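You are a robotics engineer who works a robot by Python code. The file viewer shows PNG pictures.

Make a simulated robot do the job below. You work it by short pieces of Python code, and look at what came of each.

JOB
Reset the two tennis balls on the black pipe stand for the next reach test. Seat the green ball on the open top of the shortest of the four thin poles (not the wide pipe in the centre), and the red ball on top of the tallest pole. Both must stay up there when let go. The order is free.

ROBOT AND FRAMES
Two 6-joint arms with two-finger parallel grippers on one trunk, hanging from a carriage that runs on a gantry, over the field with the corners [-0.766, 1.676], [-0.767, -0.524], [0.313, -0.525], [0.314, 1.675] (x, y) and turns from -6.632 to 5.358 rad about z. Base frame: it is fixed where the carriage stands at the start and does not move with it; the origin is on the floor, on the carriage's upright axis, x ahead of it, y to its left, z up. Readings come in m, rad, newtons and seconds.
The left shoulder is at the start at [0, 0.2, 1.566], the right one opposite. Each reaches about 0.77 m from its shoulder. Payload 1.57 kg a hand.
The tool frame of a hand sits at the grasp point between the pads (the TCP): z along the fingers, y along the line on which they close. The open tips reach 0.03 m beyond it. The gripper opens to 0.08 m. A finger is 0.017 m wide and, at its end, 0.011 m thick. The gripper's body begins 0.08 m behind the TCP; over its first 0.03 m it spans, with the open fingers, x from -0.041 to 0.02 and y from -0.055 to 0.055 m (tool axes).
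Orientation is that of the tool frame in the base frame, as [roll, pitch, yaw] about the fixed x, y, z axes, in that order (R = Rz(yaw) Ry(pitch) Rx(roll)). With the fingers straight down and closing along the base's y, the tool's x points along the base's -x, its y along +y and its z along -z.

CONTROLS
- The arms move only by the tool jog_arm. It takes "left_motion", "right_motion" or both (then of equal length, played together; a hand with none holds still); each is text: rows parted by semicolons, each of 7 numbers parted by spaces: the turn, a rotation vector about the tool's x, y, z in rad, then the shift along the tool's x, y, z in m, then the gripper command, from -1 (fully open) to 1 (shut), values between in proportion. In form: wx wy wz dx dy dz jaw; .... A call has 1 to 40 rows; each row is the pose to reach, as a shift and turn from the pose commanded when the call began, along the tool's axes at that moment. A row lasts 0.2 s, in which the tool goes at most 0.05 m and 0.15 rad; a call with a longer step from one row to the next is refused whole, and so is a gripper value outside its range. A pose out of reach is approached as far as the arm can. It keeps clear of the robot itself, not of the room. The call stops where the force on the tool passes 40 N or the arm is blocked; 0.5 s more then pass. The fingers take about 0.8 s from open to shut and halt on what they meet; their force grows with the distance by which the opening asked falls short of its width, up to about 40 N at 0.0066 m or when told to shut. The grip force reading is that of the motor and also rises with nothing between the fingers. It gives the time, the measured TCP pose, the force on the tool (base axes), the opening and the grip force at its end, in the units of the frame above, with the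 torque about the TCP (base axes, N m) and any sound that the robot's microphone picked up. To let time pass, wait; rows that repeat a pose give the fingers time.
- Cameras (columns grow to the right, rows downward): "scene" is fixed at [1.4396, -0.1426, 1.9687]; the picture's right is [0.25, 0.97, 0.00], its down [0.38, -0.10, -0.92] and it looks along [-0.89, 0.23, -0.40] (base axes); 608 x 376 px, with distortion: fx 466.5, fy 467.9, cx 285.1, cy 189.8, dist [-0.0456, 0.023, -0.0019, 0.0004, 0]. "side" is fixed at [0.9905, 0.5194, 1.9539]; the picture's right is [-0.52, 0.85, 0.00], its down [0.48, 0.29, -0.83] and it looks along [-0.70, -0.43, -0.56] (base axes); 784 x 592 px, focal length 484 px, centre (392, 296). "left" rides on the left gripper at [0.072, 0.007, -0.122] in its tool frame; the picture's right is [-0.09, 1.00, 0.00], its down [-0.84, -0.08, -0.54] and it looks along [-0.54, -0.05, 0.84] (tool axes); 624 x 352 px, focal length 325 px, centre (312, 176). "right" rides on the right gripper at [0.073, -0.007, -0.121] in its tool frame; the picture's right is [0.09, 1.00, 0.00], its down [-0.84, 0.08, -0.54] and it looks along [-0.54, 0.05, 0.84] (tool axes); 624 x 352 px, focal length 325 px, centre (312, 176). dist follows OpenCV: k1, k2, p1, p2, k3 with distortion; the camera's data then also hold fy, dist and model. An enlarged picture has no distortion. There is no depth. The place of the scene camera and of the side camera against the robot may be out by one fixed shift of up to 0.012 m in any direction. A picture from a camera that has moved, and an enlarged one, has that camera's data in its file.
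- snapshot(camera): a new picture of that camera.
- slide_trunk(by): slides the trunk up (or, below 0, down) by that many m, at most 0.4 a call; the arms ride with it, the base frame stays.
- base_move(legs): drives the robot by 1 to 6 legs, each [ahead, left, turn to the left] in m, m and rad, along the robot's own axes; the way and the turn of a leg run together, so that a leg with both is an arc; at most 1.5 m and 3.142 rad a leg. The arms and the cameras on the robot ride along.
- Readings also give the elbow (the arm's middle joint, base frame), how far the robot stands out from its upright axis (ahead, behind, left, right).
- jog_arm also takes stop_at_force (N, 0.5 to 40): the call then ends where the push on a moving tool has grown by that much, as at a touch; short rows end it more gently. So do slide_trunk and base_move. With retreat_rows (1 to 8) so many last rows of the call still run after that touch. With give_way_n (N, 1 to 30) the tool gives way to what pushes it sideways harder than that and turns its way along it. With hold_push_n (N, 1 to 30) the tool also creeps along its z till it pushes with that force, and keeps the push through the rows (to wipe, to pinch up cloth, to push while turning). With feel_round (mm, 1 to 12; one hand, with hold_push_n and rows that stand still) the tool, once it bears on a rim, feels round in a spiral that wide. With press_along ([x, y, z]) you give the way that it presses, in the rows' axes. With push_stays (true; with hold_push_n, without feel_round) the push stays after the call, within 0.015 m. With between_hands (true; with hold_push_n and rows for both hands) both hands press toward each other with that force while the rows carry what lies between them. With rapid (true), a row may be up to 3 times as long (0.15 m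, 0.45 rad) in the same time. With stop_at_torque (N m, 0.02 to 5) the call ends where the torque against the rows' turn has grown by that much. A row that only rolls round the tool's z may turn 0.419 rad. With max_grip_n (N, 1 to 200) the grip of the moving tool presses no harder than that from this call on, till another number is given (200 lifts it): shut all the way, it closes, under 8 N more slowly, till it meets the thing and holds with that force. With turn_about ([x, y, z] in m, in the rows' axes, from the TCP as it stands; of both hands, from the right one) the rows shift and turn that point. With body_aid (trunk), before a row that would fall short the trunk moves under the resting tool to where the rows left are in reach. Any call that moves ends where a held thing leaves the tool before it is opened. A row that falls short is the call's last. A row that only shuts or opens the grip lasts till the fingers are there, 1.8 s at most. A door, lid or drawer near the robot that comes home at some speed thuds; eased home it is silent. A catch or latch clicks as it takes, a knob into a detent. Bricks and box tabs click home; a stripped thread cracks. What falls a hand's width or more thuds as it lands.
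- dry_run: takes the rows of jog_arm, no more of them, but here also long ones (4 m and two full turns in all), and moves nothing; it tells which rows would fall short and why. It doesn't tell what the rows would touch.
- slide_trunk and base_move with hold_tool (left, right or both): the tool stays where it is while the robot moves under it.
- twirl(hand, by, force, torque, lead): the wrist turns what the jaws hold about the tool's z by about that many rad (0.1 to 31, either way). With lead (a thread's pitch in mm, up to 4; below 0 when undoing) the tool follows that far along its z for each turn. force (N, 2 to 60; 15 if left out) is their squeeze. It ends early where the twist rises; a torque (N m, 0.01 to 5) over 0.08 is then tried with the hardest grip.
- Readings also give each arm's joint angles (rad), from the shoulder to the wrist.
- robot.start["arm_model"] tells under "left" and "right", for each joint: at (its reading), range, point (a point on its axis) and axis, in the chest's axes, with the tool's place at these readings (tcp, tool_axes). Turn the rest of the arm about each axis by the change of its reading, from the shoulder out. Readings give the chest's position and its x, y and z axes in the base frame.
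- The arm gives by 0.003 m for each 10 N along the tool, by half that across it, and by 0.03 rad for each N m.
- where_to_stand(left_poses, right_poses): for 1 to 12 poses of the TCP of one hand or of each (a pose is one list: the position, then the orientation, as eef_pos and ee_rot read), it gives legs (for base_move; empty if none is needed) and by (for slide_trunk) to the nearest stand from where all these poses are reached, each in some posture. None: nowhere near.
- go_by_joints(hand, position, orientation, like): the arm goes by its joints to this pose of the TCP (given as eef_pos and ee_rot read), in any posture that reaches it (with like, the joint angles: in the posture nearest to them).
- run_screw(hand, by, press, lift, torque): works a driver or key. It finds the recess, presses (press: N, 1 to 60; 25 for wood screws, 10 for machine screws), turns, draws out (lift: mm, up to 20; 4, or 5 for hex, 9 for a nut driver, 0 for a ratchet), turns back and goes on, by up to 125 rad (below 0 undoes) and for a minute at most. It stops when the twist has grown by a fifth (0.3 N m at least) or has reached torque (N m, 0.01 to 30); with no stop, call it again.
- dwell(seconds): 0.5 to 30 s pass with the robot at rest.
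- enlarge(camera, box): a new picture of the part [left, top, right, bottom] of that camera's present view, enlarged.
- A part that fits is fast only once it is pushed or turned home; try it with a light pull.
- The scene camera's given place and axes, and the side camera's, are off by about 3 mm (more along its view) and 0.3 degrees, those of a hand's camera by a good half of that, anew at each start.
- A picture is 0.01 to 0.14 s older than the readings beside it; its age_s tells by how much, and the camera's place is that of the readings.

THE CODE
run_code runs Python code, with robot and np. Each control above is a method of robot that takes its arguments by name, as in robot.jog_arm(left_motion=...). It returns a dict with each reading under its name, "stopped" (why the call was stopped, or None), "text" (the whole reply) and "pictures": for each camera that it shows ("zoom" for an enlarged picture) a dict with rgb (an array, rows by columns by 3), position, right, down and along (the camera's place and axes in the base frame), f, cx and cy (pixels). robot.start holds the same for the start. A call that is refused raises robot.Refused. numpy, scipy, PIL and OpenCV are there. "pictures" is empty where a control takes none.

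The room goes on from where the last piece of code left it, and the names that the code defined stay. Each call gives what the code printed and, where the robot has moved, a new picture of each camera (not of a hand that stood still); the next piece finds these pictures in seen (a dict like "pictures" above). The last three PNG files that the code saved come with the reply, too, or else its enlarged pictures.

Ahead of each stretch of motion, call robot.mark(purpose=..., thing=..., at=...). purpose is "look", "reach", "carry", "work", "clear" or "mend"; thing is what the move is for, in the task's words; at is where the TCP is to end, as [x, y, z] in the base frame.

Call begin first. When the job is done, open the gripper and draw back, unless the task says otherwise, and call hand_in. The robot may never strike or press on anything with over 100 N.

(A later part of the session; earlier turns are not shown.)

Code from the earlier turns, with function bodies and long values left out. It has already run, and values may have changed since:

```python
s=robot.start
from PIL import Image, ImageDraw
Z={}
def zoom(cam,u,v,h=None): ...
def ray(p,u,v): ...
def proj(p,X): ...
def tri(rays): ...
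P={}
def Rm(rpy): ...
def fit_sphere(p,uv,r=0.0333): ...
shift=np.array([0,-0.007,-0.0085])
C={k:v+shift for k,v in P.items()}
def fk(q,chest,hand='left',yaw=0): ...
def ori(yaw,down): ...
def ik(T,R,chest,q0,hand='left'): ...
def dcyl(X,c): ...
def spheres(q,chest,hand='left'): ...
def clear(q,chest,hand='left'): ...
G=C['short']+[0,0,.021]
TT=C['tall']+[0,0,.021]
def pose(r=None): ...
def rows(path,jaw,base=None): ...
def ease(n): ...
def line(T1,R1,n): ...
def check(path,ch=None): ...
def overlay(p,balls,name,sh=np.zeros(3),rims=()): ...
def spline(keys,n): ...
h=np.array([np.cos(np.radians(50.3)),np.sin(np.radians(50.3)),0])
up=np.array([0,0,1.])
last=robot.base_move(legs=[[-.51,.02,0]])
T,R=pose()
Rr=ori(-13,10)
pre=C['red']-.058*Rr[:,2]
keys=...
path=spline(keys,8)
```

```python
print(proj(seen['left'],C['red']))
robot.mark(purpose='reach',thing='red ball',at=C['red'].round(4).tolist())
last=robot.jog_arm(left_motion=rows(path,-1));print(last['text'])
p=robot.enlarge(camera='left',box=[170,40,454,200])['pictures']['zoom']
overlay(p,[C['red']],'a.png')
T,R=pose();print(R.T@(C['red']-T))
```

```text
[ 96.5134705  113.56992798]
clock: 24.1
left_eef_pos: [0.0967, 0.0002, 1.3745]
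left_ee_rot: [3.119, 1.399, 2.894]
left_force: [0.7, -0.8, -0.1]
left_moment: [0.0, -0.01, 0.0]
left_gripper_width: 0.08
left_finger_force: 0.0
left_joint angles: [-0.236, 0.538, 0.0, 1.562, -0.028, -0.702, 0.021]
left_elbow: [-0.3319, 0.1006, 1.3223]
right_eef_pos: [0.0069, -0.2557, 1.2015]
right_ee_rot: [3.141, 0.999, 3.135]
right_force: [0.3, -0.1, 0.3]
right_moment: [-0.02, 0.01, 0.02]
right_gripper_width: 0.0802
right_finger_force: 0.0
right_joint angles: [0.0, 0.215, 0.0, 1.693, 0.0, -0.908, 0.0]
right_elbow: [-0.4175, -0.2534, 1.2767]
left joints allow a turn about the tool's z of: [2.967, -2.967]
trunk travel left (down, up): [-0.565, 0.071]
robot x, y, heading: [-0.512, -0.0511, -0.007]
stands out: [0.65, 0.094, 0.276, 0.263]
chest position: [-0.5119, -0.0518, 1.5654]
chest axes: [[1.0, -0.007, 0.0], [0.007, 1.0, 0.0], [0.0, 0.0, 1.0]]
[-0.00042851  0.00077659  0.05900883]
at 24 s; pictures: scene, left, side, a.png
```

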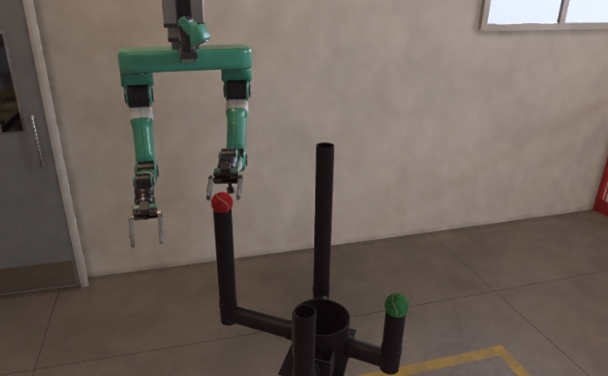

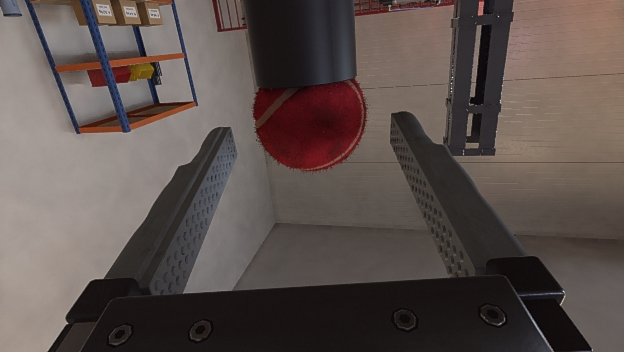

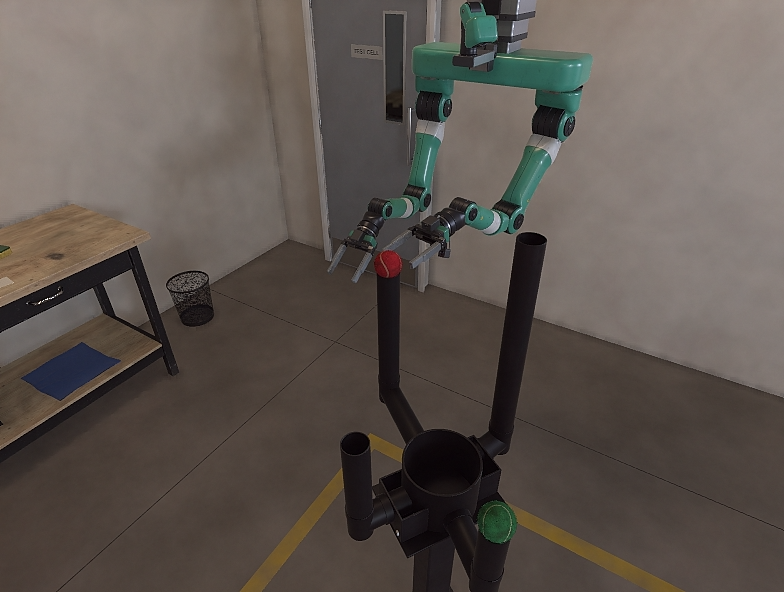

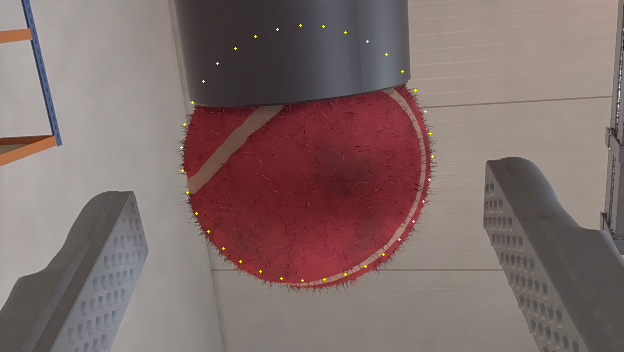

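```python
T,R=pose()
Tg=T+R@[-.0022,.0005,.059]
robot.mark(purpose='reach',thing='red ball',at=Tg.round(4).tolist())
path=line(Tg,R,5);path.append(path[-1])
last=robot.jog_arm(left_motion=rows(path,[-1]*5+[1]),max_grip_n=15);print(last['text'])
T,R=pose()
keys=[[0,*T,-13,10],[1,*(T+[0,0,.008]),-13,10],[3,*(T+[0,0,.04]),-13,9.5],[7,.156,.045,1.515,-8,5],[11,.158,.18,1.588,3,1],[14,.158,.28,1.595,11,0],[16,TT[0],TT[1],TT[2]+.044,13.5,0],[18,TT[0],TT[1],TT[2]+.028,13.5,0]]
path=spline(keys,18);check(path)
print(robot.dry_run(left_motion=rows(path,1))['text'])
p=zoom('side',388,264);overlay(p,[C['red']],'a.png',shift)
```

```text
clock: 27.4
left_eef_pos: [0.1522, -0.0134, 1.3673]
left_ee_rot: [3.134, 1.399, 2.905]
left_force: [-1.2, -2.6, 2.1]
left_moment: [-0.01, 0.01, 0.06]
left_gripper_width: 0.065
left_finger_force: 12.0
left_joint angles: [-0.234, 0.735, 0.0, 1.155, -0.03, -0.489, 0.026]
left_elbow: [-0.2865, 0.0945, 1.3613]
right_eef_pos: [0.0068, -0.2559, 1.2014]
right_ee_rot: [3.141, 0.999, 3.135]
right_force: [0.1, -1.3, -0.3]
right_moment: [-0.01, 0.01, 0.03]
right_gripper_width: 0.0802
right_finger_force: 0.1
right_joint angles: [0.0, 0.215, 0.0, 1.693, 0.0, -0.908, 0.0]
right_elbow: [-0.4175, -0.2534, 1.2767]
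left joints allow a turn about the tool's z of: [2.967, -2.967]
trunk travel left (down, up): [-0.565, 0.071]
robot x, y, heading: [-0.5121, -0.0511, -0.007]
stands out: [0.705, 0.094, 0.275, 0.263]
chest position: [-0.512, -0.052, 1.5654]
chest axes: [[1.0, -0.0071, -0.0001], [0.0071, 1.0, -0.0002], [0.0001, 0.0002, 1.0]]
[ 0.152 -0.013  1.375] [-0.24  0.74  0.    1.18 -0.03 -0.52  0.03] 0.0 {'red': 0.032, 'green': 0.445, 'tall': 0.224, 'short': 0.574, 'hub': 0.399}
[ 0.152 -0.013  1.389] [-0.24  0.76  0.    1.21 -0.03 -0.57  0.03] 0.0 {'red': 0.037, 'green': 0.451, 'tall': 0.224, 'short': 0.58, 'hub': 0.408}
[ 0.152 -0.013  1.407] [-0.24  0.77  0.    1.25 -0.03 -0.62  0.03] 0.0 {'red': 0.046, 'green': 0.459, 'tall': 0.224, 'short': 0.588, 'hub': 0.419}
[ 0.153 -0.008  1.431] [-0.24  0.8   0.    1.3  -0.03 -0.67  0.02] 0.0 {'red': 0.062, 'green': 0.469, 'tall': 0.22, 'short': 0.597, 'hub': 0.432}
[0.154 0.006 1.46 ] [-0.22  0.82  0.    1.35 -0.03 -0.73  0.02] 0.0 {'red': 0.085, 'green': 0.481, 'tall': 0.209, 'short': 0.605, 'hub': 0.446}
[0.155 0.024 1.49 ] [-0.19  0.86  0.    1.39 -0.03 -0.79  0.02] 0.0 {'red': 0.095, 'green': 0.494, 'tall': 0.194, 'short': 0.612, 'hub': 0.459}
[0.156 0.045 1.515] [-0.16  0.89  0.    1.43 -0.03 -0.83  0.02] 0.0 {'red': 0.109, 'green': 0.507, 'tall': 0.178, 'short': 0.618, 'hub': 0.471}
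[0.157 0.071 1.538] [-0.12  0.92  0.    1.45 -0.02 -0.87  0.02] 0.0 {'red': 0.128, 'green': 0.514, 'tall': 0.16, 'short': 0.617, 'hub': 0.481}
[0.157 0.106 1.56 ] [-0.07  0.95  0.    1.47 -0.02 -0.9   0.01] 0.0 {'red': 0.153, 'green': 0.52, 'tall': 0.14, 'short': 0.613, 'hub': 0.49}
[0.158 0.144 1.578] [-0.01  0.98  0.    1.48 -0.01 -0.91  0.01] 0.0 {'red': 0.179, 'green': 0.527, 'tall': 0.122, 'short': 0.608, 'hub': 0.497}
[0.158 0.18  1.588] [ 0.05  1.    0.    1.47 -0.01 -0.91  0.  ] 0.0 {'red': 0.202, 'green': 0.531, 'tall': 0.106, 'short': 0.601, 'hub': 0.499}
[0.158 0.216 1.592] [ 0.1   1.01  0.    1.45 -0.   -0.9   0.  ] 0.0 {'red': 0.223, 'green': 0.533, 'tall': 0.092, 'short': 0.591, 'hub': 0.498}
[0.158 0.253 1.594] [ 0.16  1.02  0.    1.42  0.   -0.87 -0.  ] 0.0 {'red': 0.246, 'green': 0.537, 'tall': 0.083, 'short': 0.582, 'hub': 0.497}
[0.158 0.28  1.595] [ 0.2   1.04  0.    1.38  0.01 -0.85 -0.  ] 0.0 {'red': 0.263, 'green': 0.54, 'tall': 0.079, 'short': 0.576, 'hub': 0.497}
[0.158 0.3   1.592] [ 0.23  1.04  0.    1.35  0.01 -0.83 -0.  ] 0.0 {'red': 0.275, 'green': 0.54, 'tall': 0.075, 'short': 0.569, 'hub': 0.494}
[0.158 0.31  1.586] [ 0.24  1.04  0.    1.34  0.   -0.8  -0.  ] 0.0 {'red': 0.279, 'green': 0.538, 'tall': 0.068, 'short': 0.563, 'hub': 0.488}
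[0.158 0.31  1.579] [ 0.24  1.02  0.    1.34  0.   -0.79 -0.  ] 0.0 {'red': 0.276, 'green': 0.535, 'tall': 0.063, 'short': 0.558, 'hub': 0.482}
[0.158 0.31  1.57 ] [ 0.24  1.    0.    1.34  0.   -0.77 -0.  ] 0.0 {'red': 0.273, 'green': 0.53, 'tall': 0.057, 'short': 0.553, 'hub': 0.474}
every row is in reach
at 27 s; pictures: scene, left, side, a.png
```

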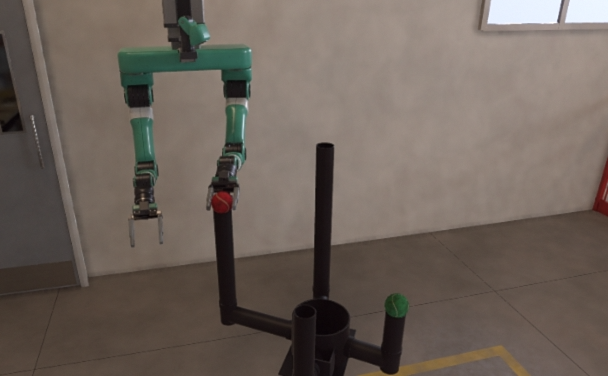

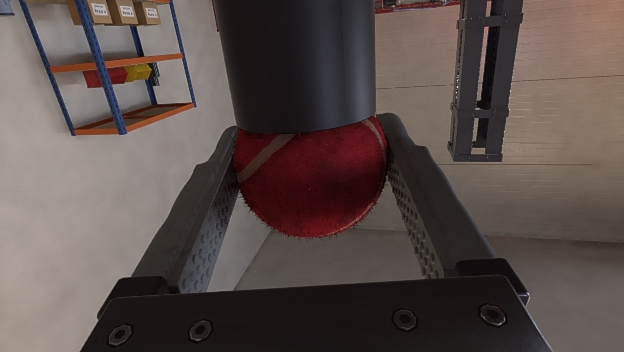

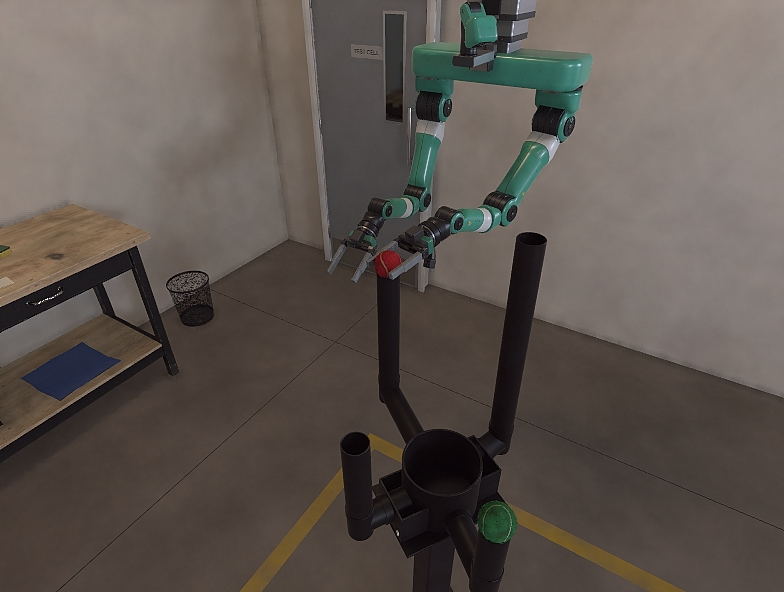

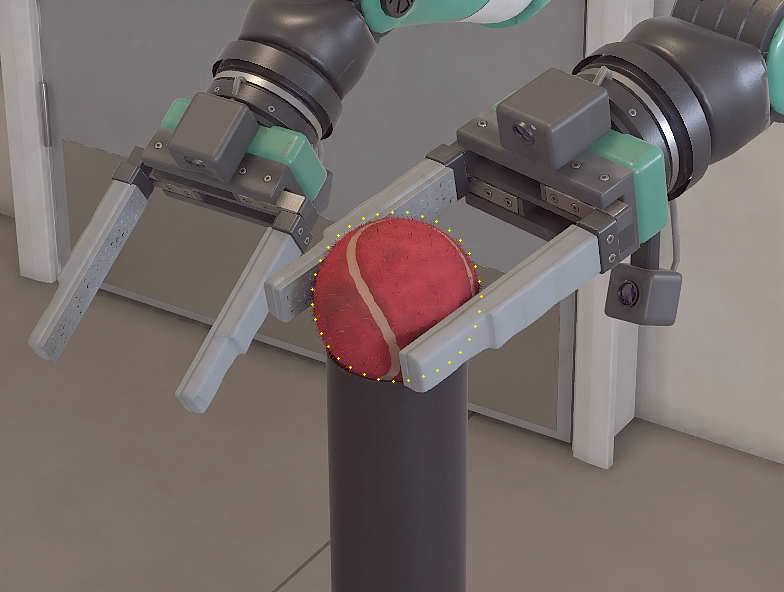

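```python
robot.mark(purpose='carry',thing='red ball',at=(TT+[0,0,.002]).round(4).tolist())
last=robot.jog_arm(left_motion=rows(path,1));print(last['text'])
T,R=pose()
for cam in('side','scene'):
    u,v=proj(s['pictures'][cam],TT-shift);p=zoom(cam,u,v);Z[cam,'hov']=p;overlay(p,[T],f'a_{cam}.png',shift,[C['tall']])
p=robot.enlarge(camera='left',box=[100,20,525,260])['pictures']['zoom'];overlay(p,[T],'a_left.png',rims=[C['tall']])
```

```text
clock: 31.5
left_eef_pos: [0.1603, 0.3116, 1.5697]
left_ee_rot: [-2.062, 1.569, -1.825]
left_force: [0.2, 0.3, 0.1]
left_moment: [0.02, 0.01, -0.02]
left_gripper_width: 0.065
left_finger_force: 12.6
left_joint angles: [0.246, 1.0, 0.0, 1.335, 0.002, -0.766, 0.0]
left_elbow: [-0.2456, 0.213, 1.4276]
right_eef_pos: [0.0069, -0.2557, 1.2015]
right_ee_rot: [3.141, 0.999, 3.135]
right_force: [0.4, -0.9, 0.4]
right_moment: [0.0, -0.02, 0.01]
right_gripper_width: 0.0802
right_finger_force: 0.0
right_joint angles: [0.0, 0.215, 0.0, 1.693, 0.0, -0.908, 0.0]
right_elbow: [-0.4175, -0.2534, 1.2767]
left joints allow a turn about the tool's z of: [2.967, -2.967]
trunk travel left (down, up): [-0.565, 0.071]
robot x, y, heading: [-0.512, -0.0511, -0.007]
stands out: [0.71, 0.094, 0.418, 0.263]
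chest position: [-0.512, -0.0518, 1.5654]
chest axes: [[1.0, -0.007, 0.0], [0.007, 1.0, 0.0], [0.0, 0.0, 1.0]]
at 32 s; pictures: scene, left, side, a_side.png, a_scene.png, a_left.png
```

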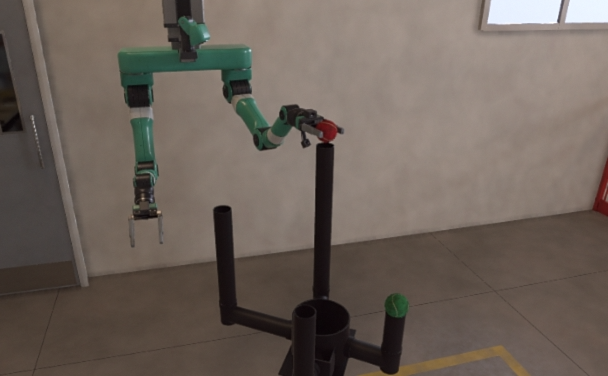

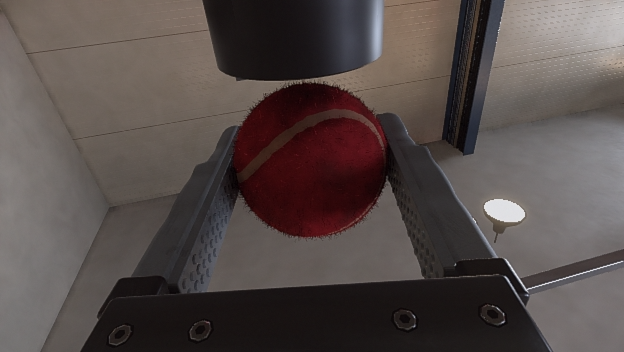

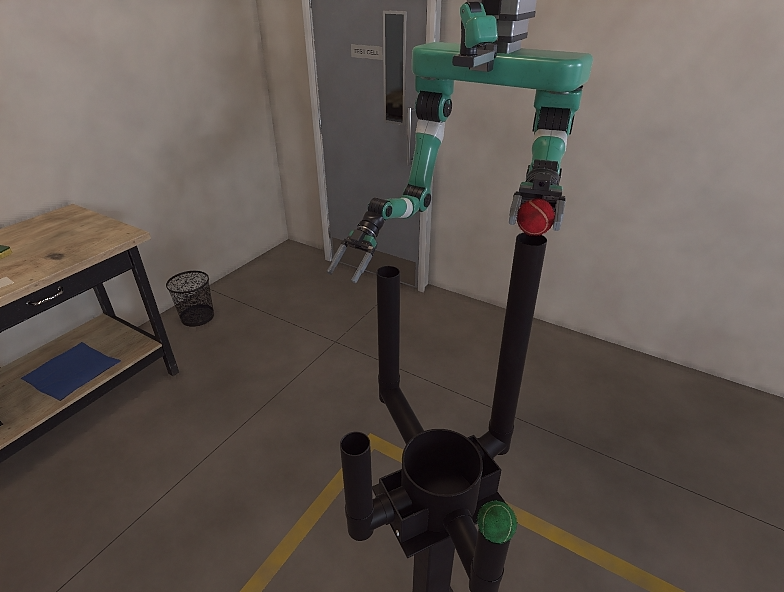

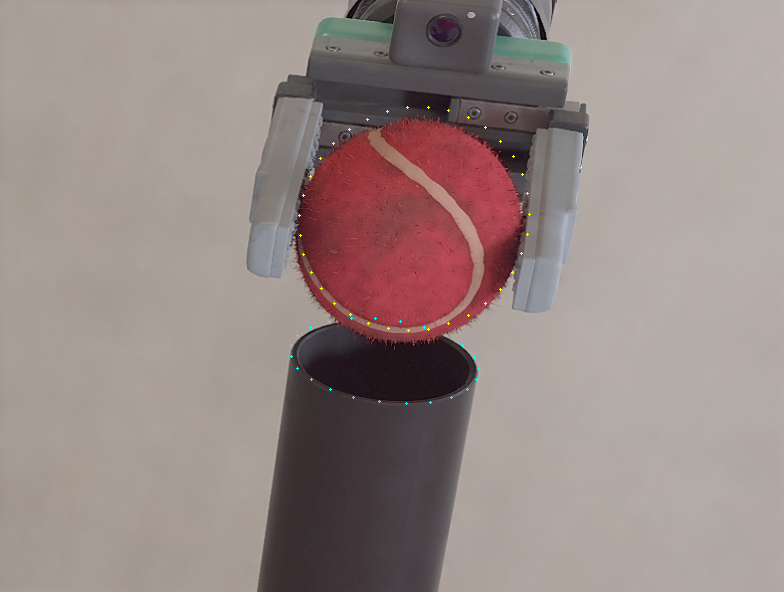

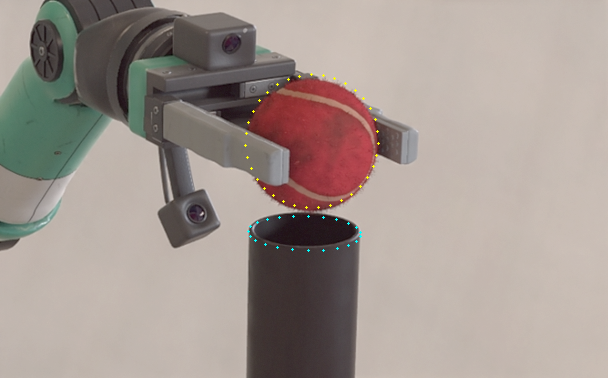

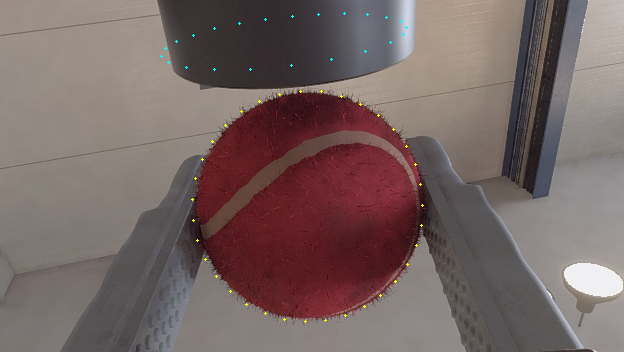

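```python
B,e=tri([ray(Z['side','hov'],411,231),ray(Z['scene','hov'],311,143)])
off=P['tall']+[0,0,.021]-B;print(off,e)
assert np.linalg.norm(off[:2])<.007 and -.032<off[2]<-.018
T,R=pose();D=-off[2]
path=[(T+np.array([off[0]*k,off[1]*k,-dz]),R) for k,dz in[(.5,.005),(1,.010),(1,D-.009),(1,D-.005),(1,D-.0025),(1,D-.001),(1,D+.0005),(1,D+.002),(1,D+.0035),(1,D+.005)]]
robot.mark(purpose='carry',thing='red ball',at=(T+off).round(4).tolist())
last=robot.jog_arm(left_motion=rows(path,1),stop_at_force=2.5);print(last['text'])
for cam in('side','scene'):
    u,v=proj(s['pictures'][cam],TT-shift);p=zoom(cam,u,v);overlay(p,[TT],f'a_{cam}.png',shift,[C['tall']])
```

```text
[-0.00224108 -0.00138126 -0.02556761] [np.float64(0.0014126736383770105), np.float64(0.0014126736383768294)]
clock: 33.7
left_eef_pos: [0.1574, 0.3104, 1.5453]
left_ee_rot: [-2.848, 1.569, -2.609]
left_force: [-1.0, 0.6, -0.1]
left_moment: [-0.04, 0.06, -0.02]
left_gripper_width: 0.065
left_finger_force: 11.6
left_joint angles: [0.246, 0.941, 0.0, 1.356, 0.002, -0.728, 0.0]
left_elbow: [-0.252, 0.211, 1.4118]
right_eef_pos: [0.0068, -0.2556, 1.2013]
right_ee_rot: [3.141, 0.999, 3.135]
right_force: [-0.4, 0.2, 0.3]
right_moment: [0.04, 0.0, 0.0]
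right_gripper_width: 0.0802
right_finger_force: 0.1
right_joint angles: [0.0, 0.215, 0.0, 1.693, 0.0, -0.908, 0.0]
right_elbow: [-0.4175, -0.2534, 1.2767]
left joints allow a turn about the tool's z of: [2.967, -2.967]
trunk travel left (down, up): [-0.565, 0.071]
robot x, y, heading: [-0.512, -0.0511, -0.007]
stands out: [0.707, 0.094, 0.417, 0.263]
chest position: [-0.512, -0.0518, 1.5654]
chest axes: [[1.0, -0.007, -0.0001], [0.007, 1.0, 0.0], [0.0001, 0.0, 1.0]]
stopped in row 8 (left hand): the force on the tool changed by as much as was asked; the commanded pose now lies on the row's line, as far along as the tool got
at 34 s; pictures: scene, left, side, a_side.png, a_scene.png
```

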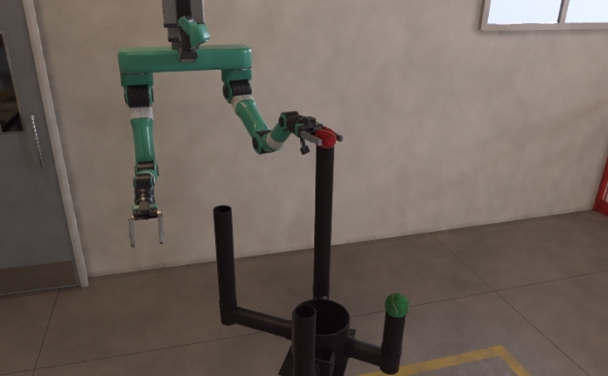

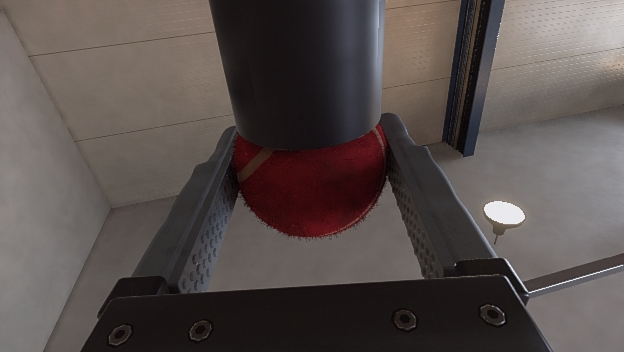

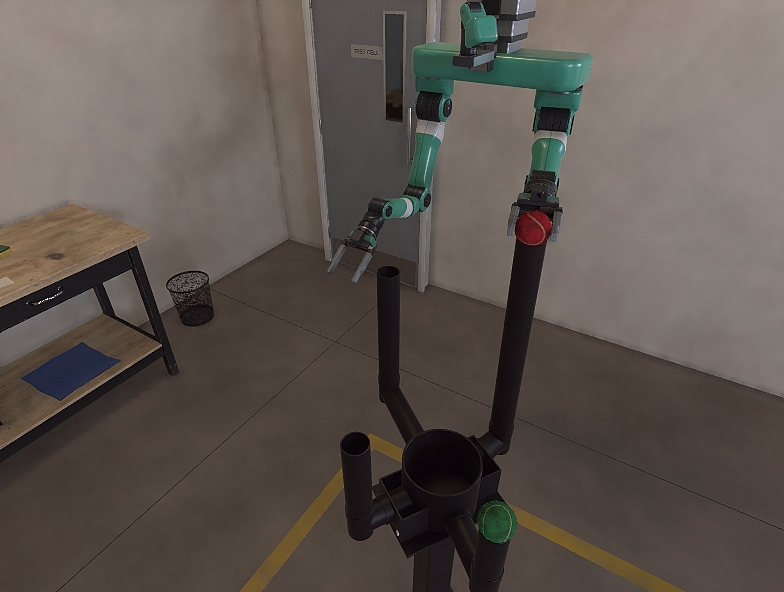

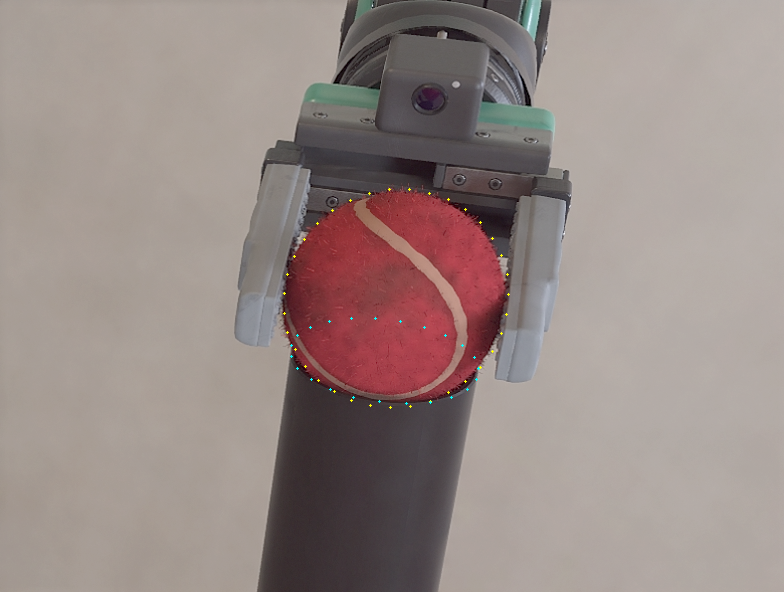

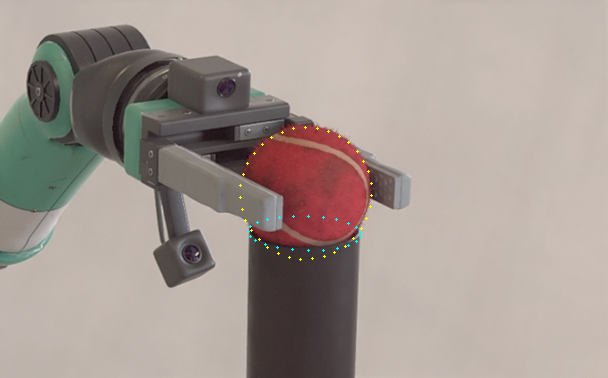

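```python
T,R=pose();h=R[:,2].copy();h[2]=0
keys=[[0,*T,13.6,0],[1,*(T-.008*h),13.6,0],[4,*(T-.058*h),13.6,-1],[7,*(T-.125*h-.045*up),13.6,-5],[9,*(T-.15*h-.07*up),13.6,-6]]
path=spline(keys,9);check(path)
d=robot.dry_run(left_motion=rows(path,-1))['text'];print(d)
if 'every row is in reach' in d:
    robot.mark(purpose='clear',thing='red ball',at=path[-1][0].round(4).tolist())
    last=robot.jog_arm(left_motion='0 0 0 0 0 0 -1');print(last['left_gripper_width'],last['left_force'],last['stopped'])
    if last['left_gripper_width']>.078:
        last=robot.jog_arm(left_motion=rows(path,-1,base=(T,R)));print(last['text'])
```

```text
[0.15  0.309 1.545] [ 0.24  0.92  0.    1.4   0.   -0.75 -0.  ] 0.0 {'red': 0.266, 'green': 0.525, 'tall': 0.052, 'short': 0.545, 'hub': 0.457}
[0.137 0.305 1.545] [ 0.24  0.88  0.    1.49  0.   -0.8  -0.  ] 0.0 {'red': 0.269, 'green': 0.535, 'tall': 0.064, 'short': 0.555, 'hub': 0.464}
[0.12  0.301 1.545] [ 0.24  0.83  0.    1.6   0.   -0.85 -0.  ] 0.0 {'red': 0.272, 'green': 0.548, 'tall': 0.081, 'short': 0.569, 'hub': 0.472}
[0.101 0.297 1.545] [ 0.24  0.78  0.    1.71  0.   -0.9  -0.  ] 0.0 {'red': 0.275, 'green': 0.562, 'tall': 0.099, 'short': 0.583, 'hub': 0.481}
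[0.079 0.291 1.537] [ 0.24  0.7   0.    1.83  0.   -0.92 -0.  ] 0.0 {'red': 0.275, 'green': 0.574, 'tall': 0.119, 'short': 0.595, 'hub': 0.485}
[0.056 0.286 1.518] [ 0.24  0.59  0.    1.93  0.   -0.88 -0.  ] 0.0 {'red': 0.273, 'green': 0.584, 'tall': 0.142, 'short': 0.603, 'hub': 0.482}
[0.036 0.281 1.5  ] [ 0.24  0.49  0.    2.01  0.   -0.84 -0.  ] 0.0 {'red': 0.273, 'green': 0.591, 'tall': 0.162, 'short': 0.61, 'hub': 0.479}
[0.022 0.277 1.487] [ 0.24  0.42  0.    2.05  0.   -0.8  -0.  ] 0.0 {'red': 0.274, 'green': 0.596, 'tall': 0.177, 'short': 0.616, 'hub': 0.478}
[0.012 0.275 1.475] [ 0.24  0.36  0.    2.08  0.   -0.77 -0.  ] 0.0 {'red': 0.275, 'green': 0.6, 'tall': 0.187, 'short': 0.62, 'hub': 0.477}
every row is in reach
0.0802 [0.2, 0.3, -0.7] None
clock: 36.7
left_eef_pos: [0.0133, 0.2749, 1.4747]
left_ee_rot: [-0.005, 1.469, 0.222]
left_force: [-0.5, 0.9, 0.4]
left_moment: [-0.04, -0.03, 0.01]
left_gripper_width: 0.0802
left_finger_force: 0.0
left_joint angles: [0.251, 0.36, 0.0, 2.08, 0.019, -0.768, -0.012]
left_elbow: [-0.376, 0.18, 1.2946]
right_eef_pos: [0.0069, -0.2557, 1.2015]
right_ee_rot: [3.141, 0.999, 3.135]
right_force: [-0.2, 0.1, 0.3]
right_moment: [-0.02, -0.01, 0.03]
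right_gripper_width: 0.0802
right_finger_force: 0.0
right_joint angles: [0.0, 0.215, 0.0, 1.693, 0.0, -0.908, 0.0]
right_elbow: [-0.4175, -0.2534, 1.2767]
left joints allow a turn about the tool's z of: [2.967, -2.967]
trunk travel left (down, up): [-0.565, 0.071]
robot x, y, heading: [-0.512, -0.0511, -0.007]
stands out: [0.565, 0.094, 0.388, 0.263]
chest position: [-0.512, -0.0518, 1.5654]
chest axes: [[1.0, -0.0071, 0.0], [0.0071, 1.0, 0.0], [0.0, 0.0, 1.0]]
at 37 s; pictures: scene, left, side
```

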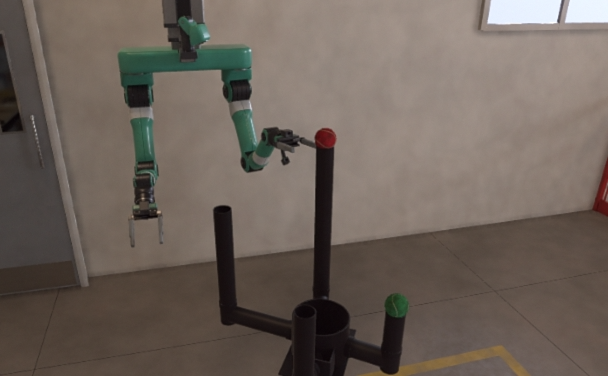

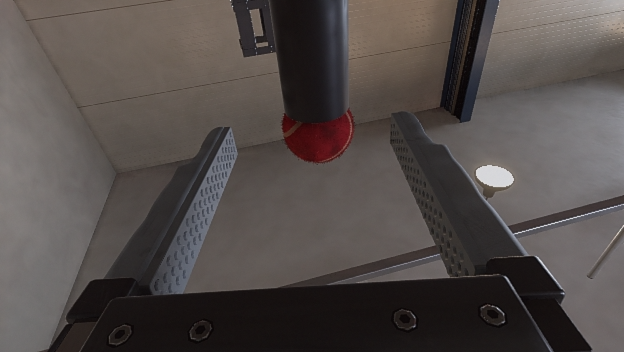

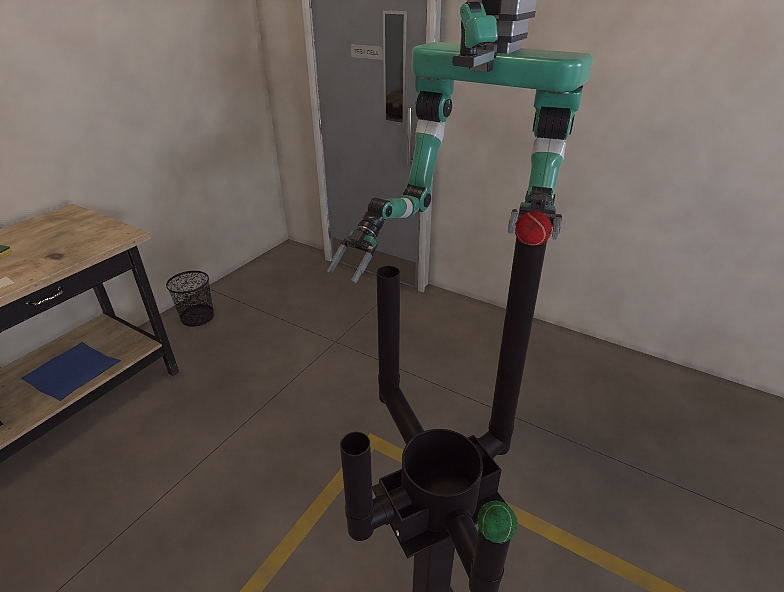

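```python
for cam in('side','scene'):
    l=[]
    for X in(TT,G):
        u,v=proj(s['pictures'][cam],X-shift);p=zoom(cam,u,v);l.append((255*(p['rgb']/255.)**0.65).astype(np.uint8))
    Image.fromarray(np.hstack(l)).save(f'end_{cam}.png')
for n,a,b in[('old red pole',(388,272),(223,209)),('old green pole',(355,443),(305,312))]:
    print(n,(tri([ray(seen['side'],*a),ray(seen['scene'],*b)])[0]+shift).round(3))
```

```text
old red pole [ 0.159 -0.01   1.346]
old green pole [0.52  0.142 1.208]
at 37 s; pictures: end_side.png, end_scene.png
```

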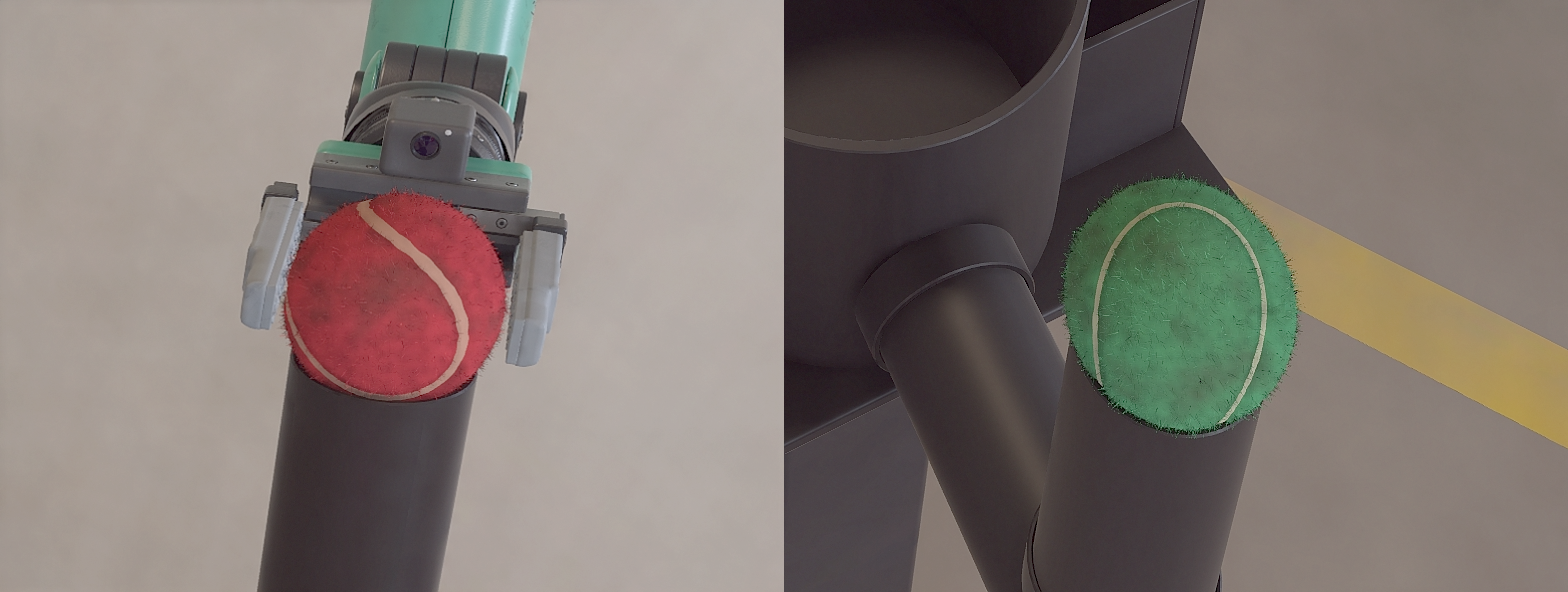

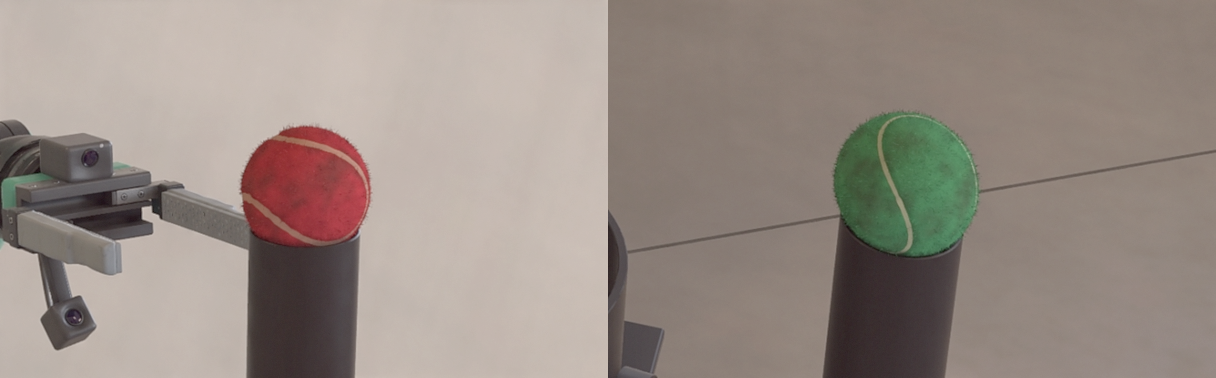

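Request:
hand_in()

```text
Handed in.
```

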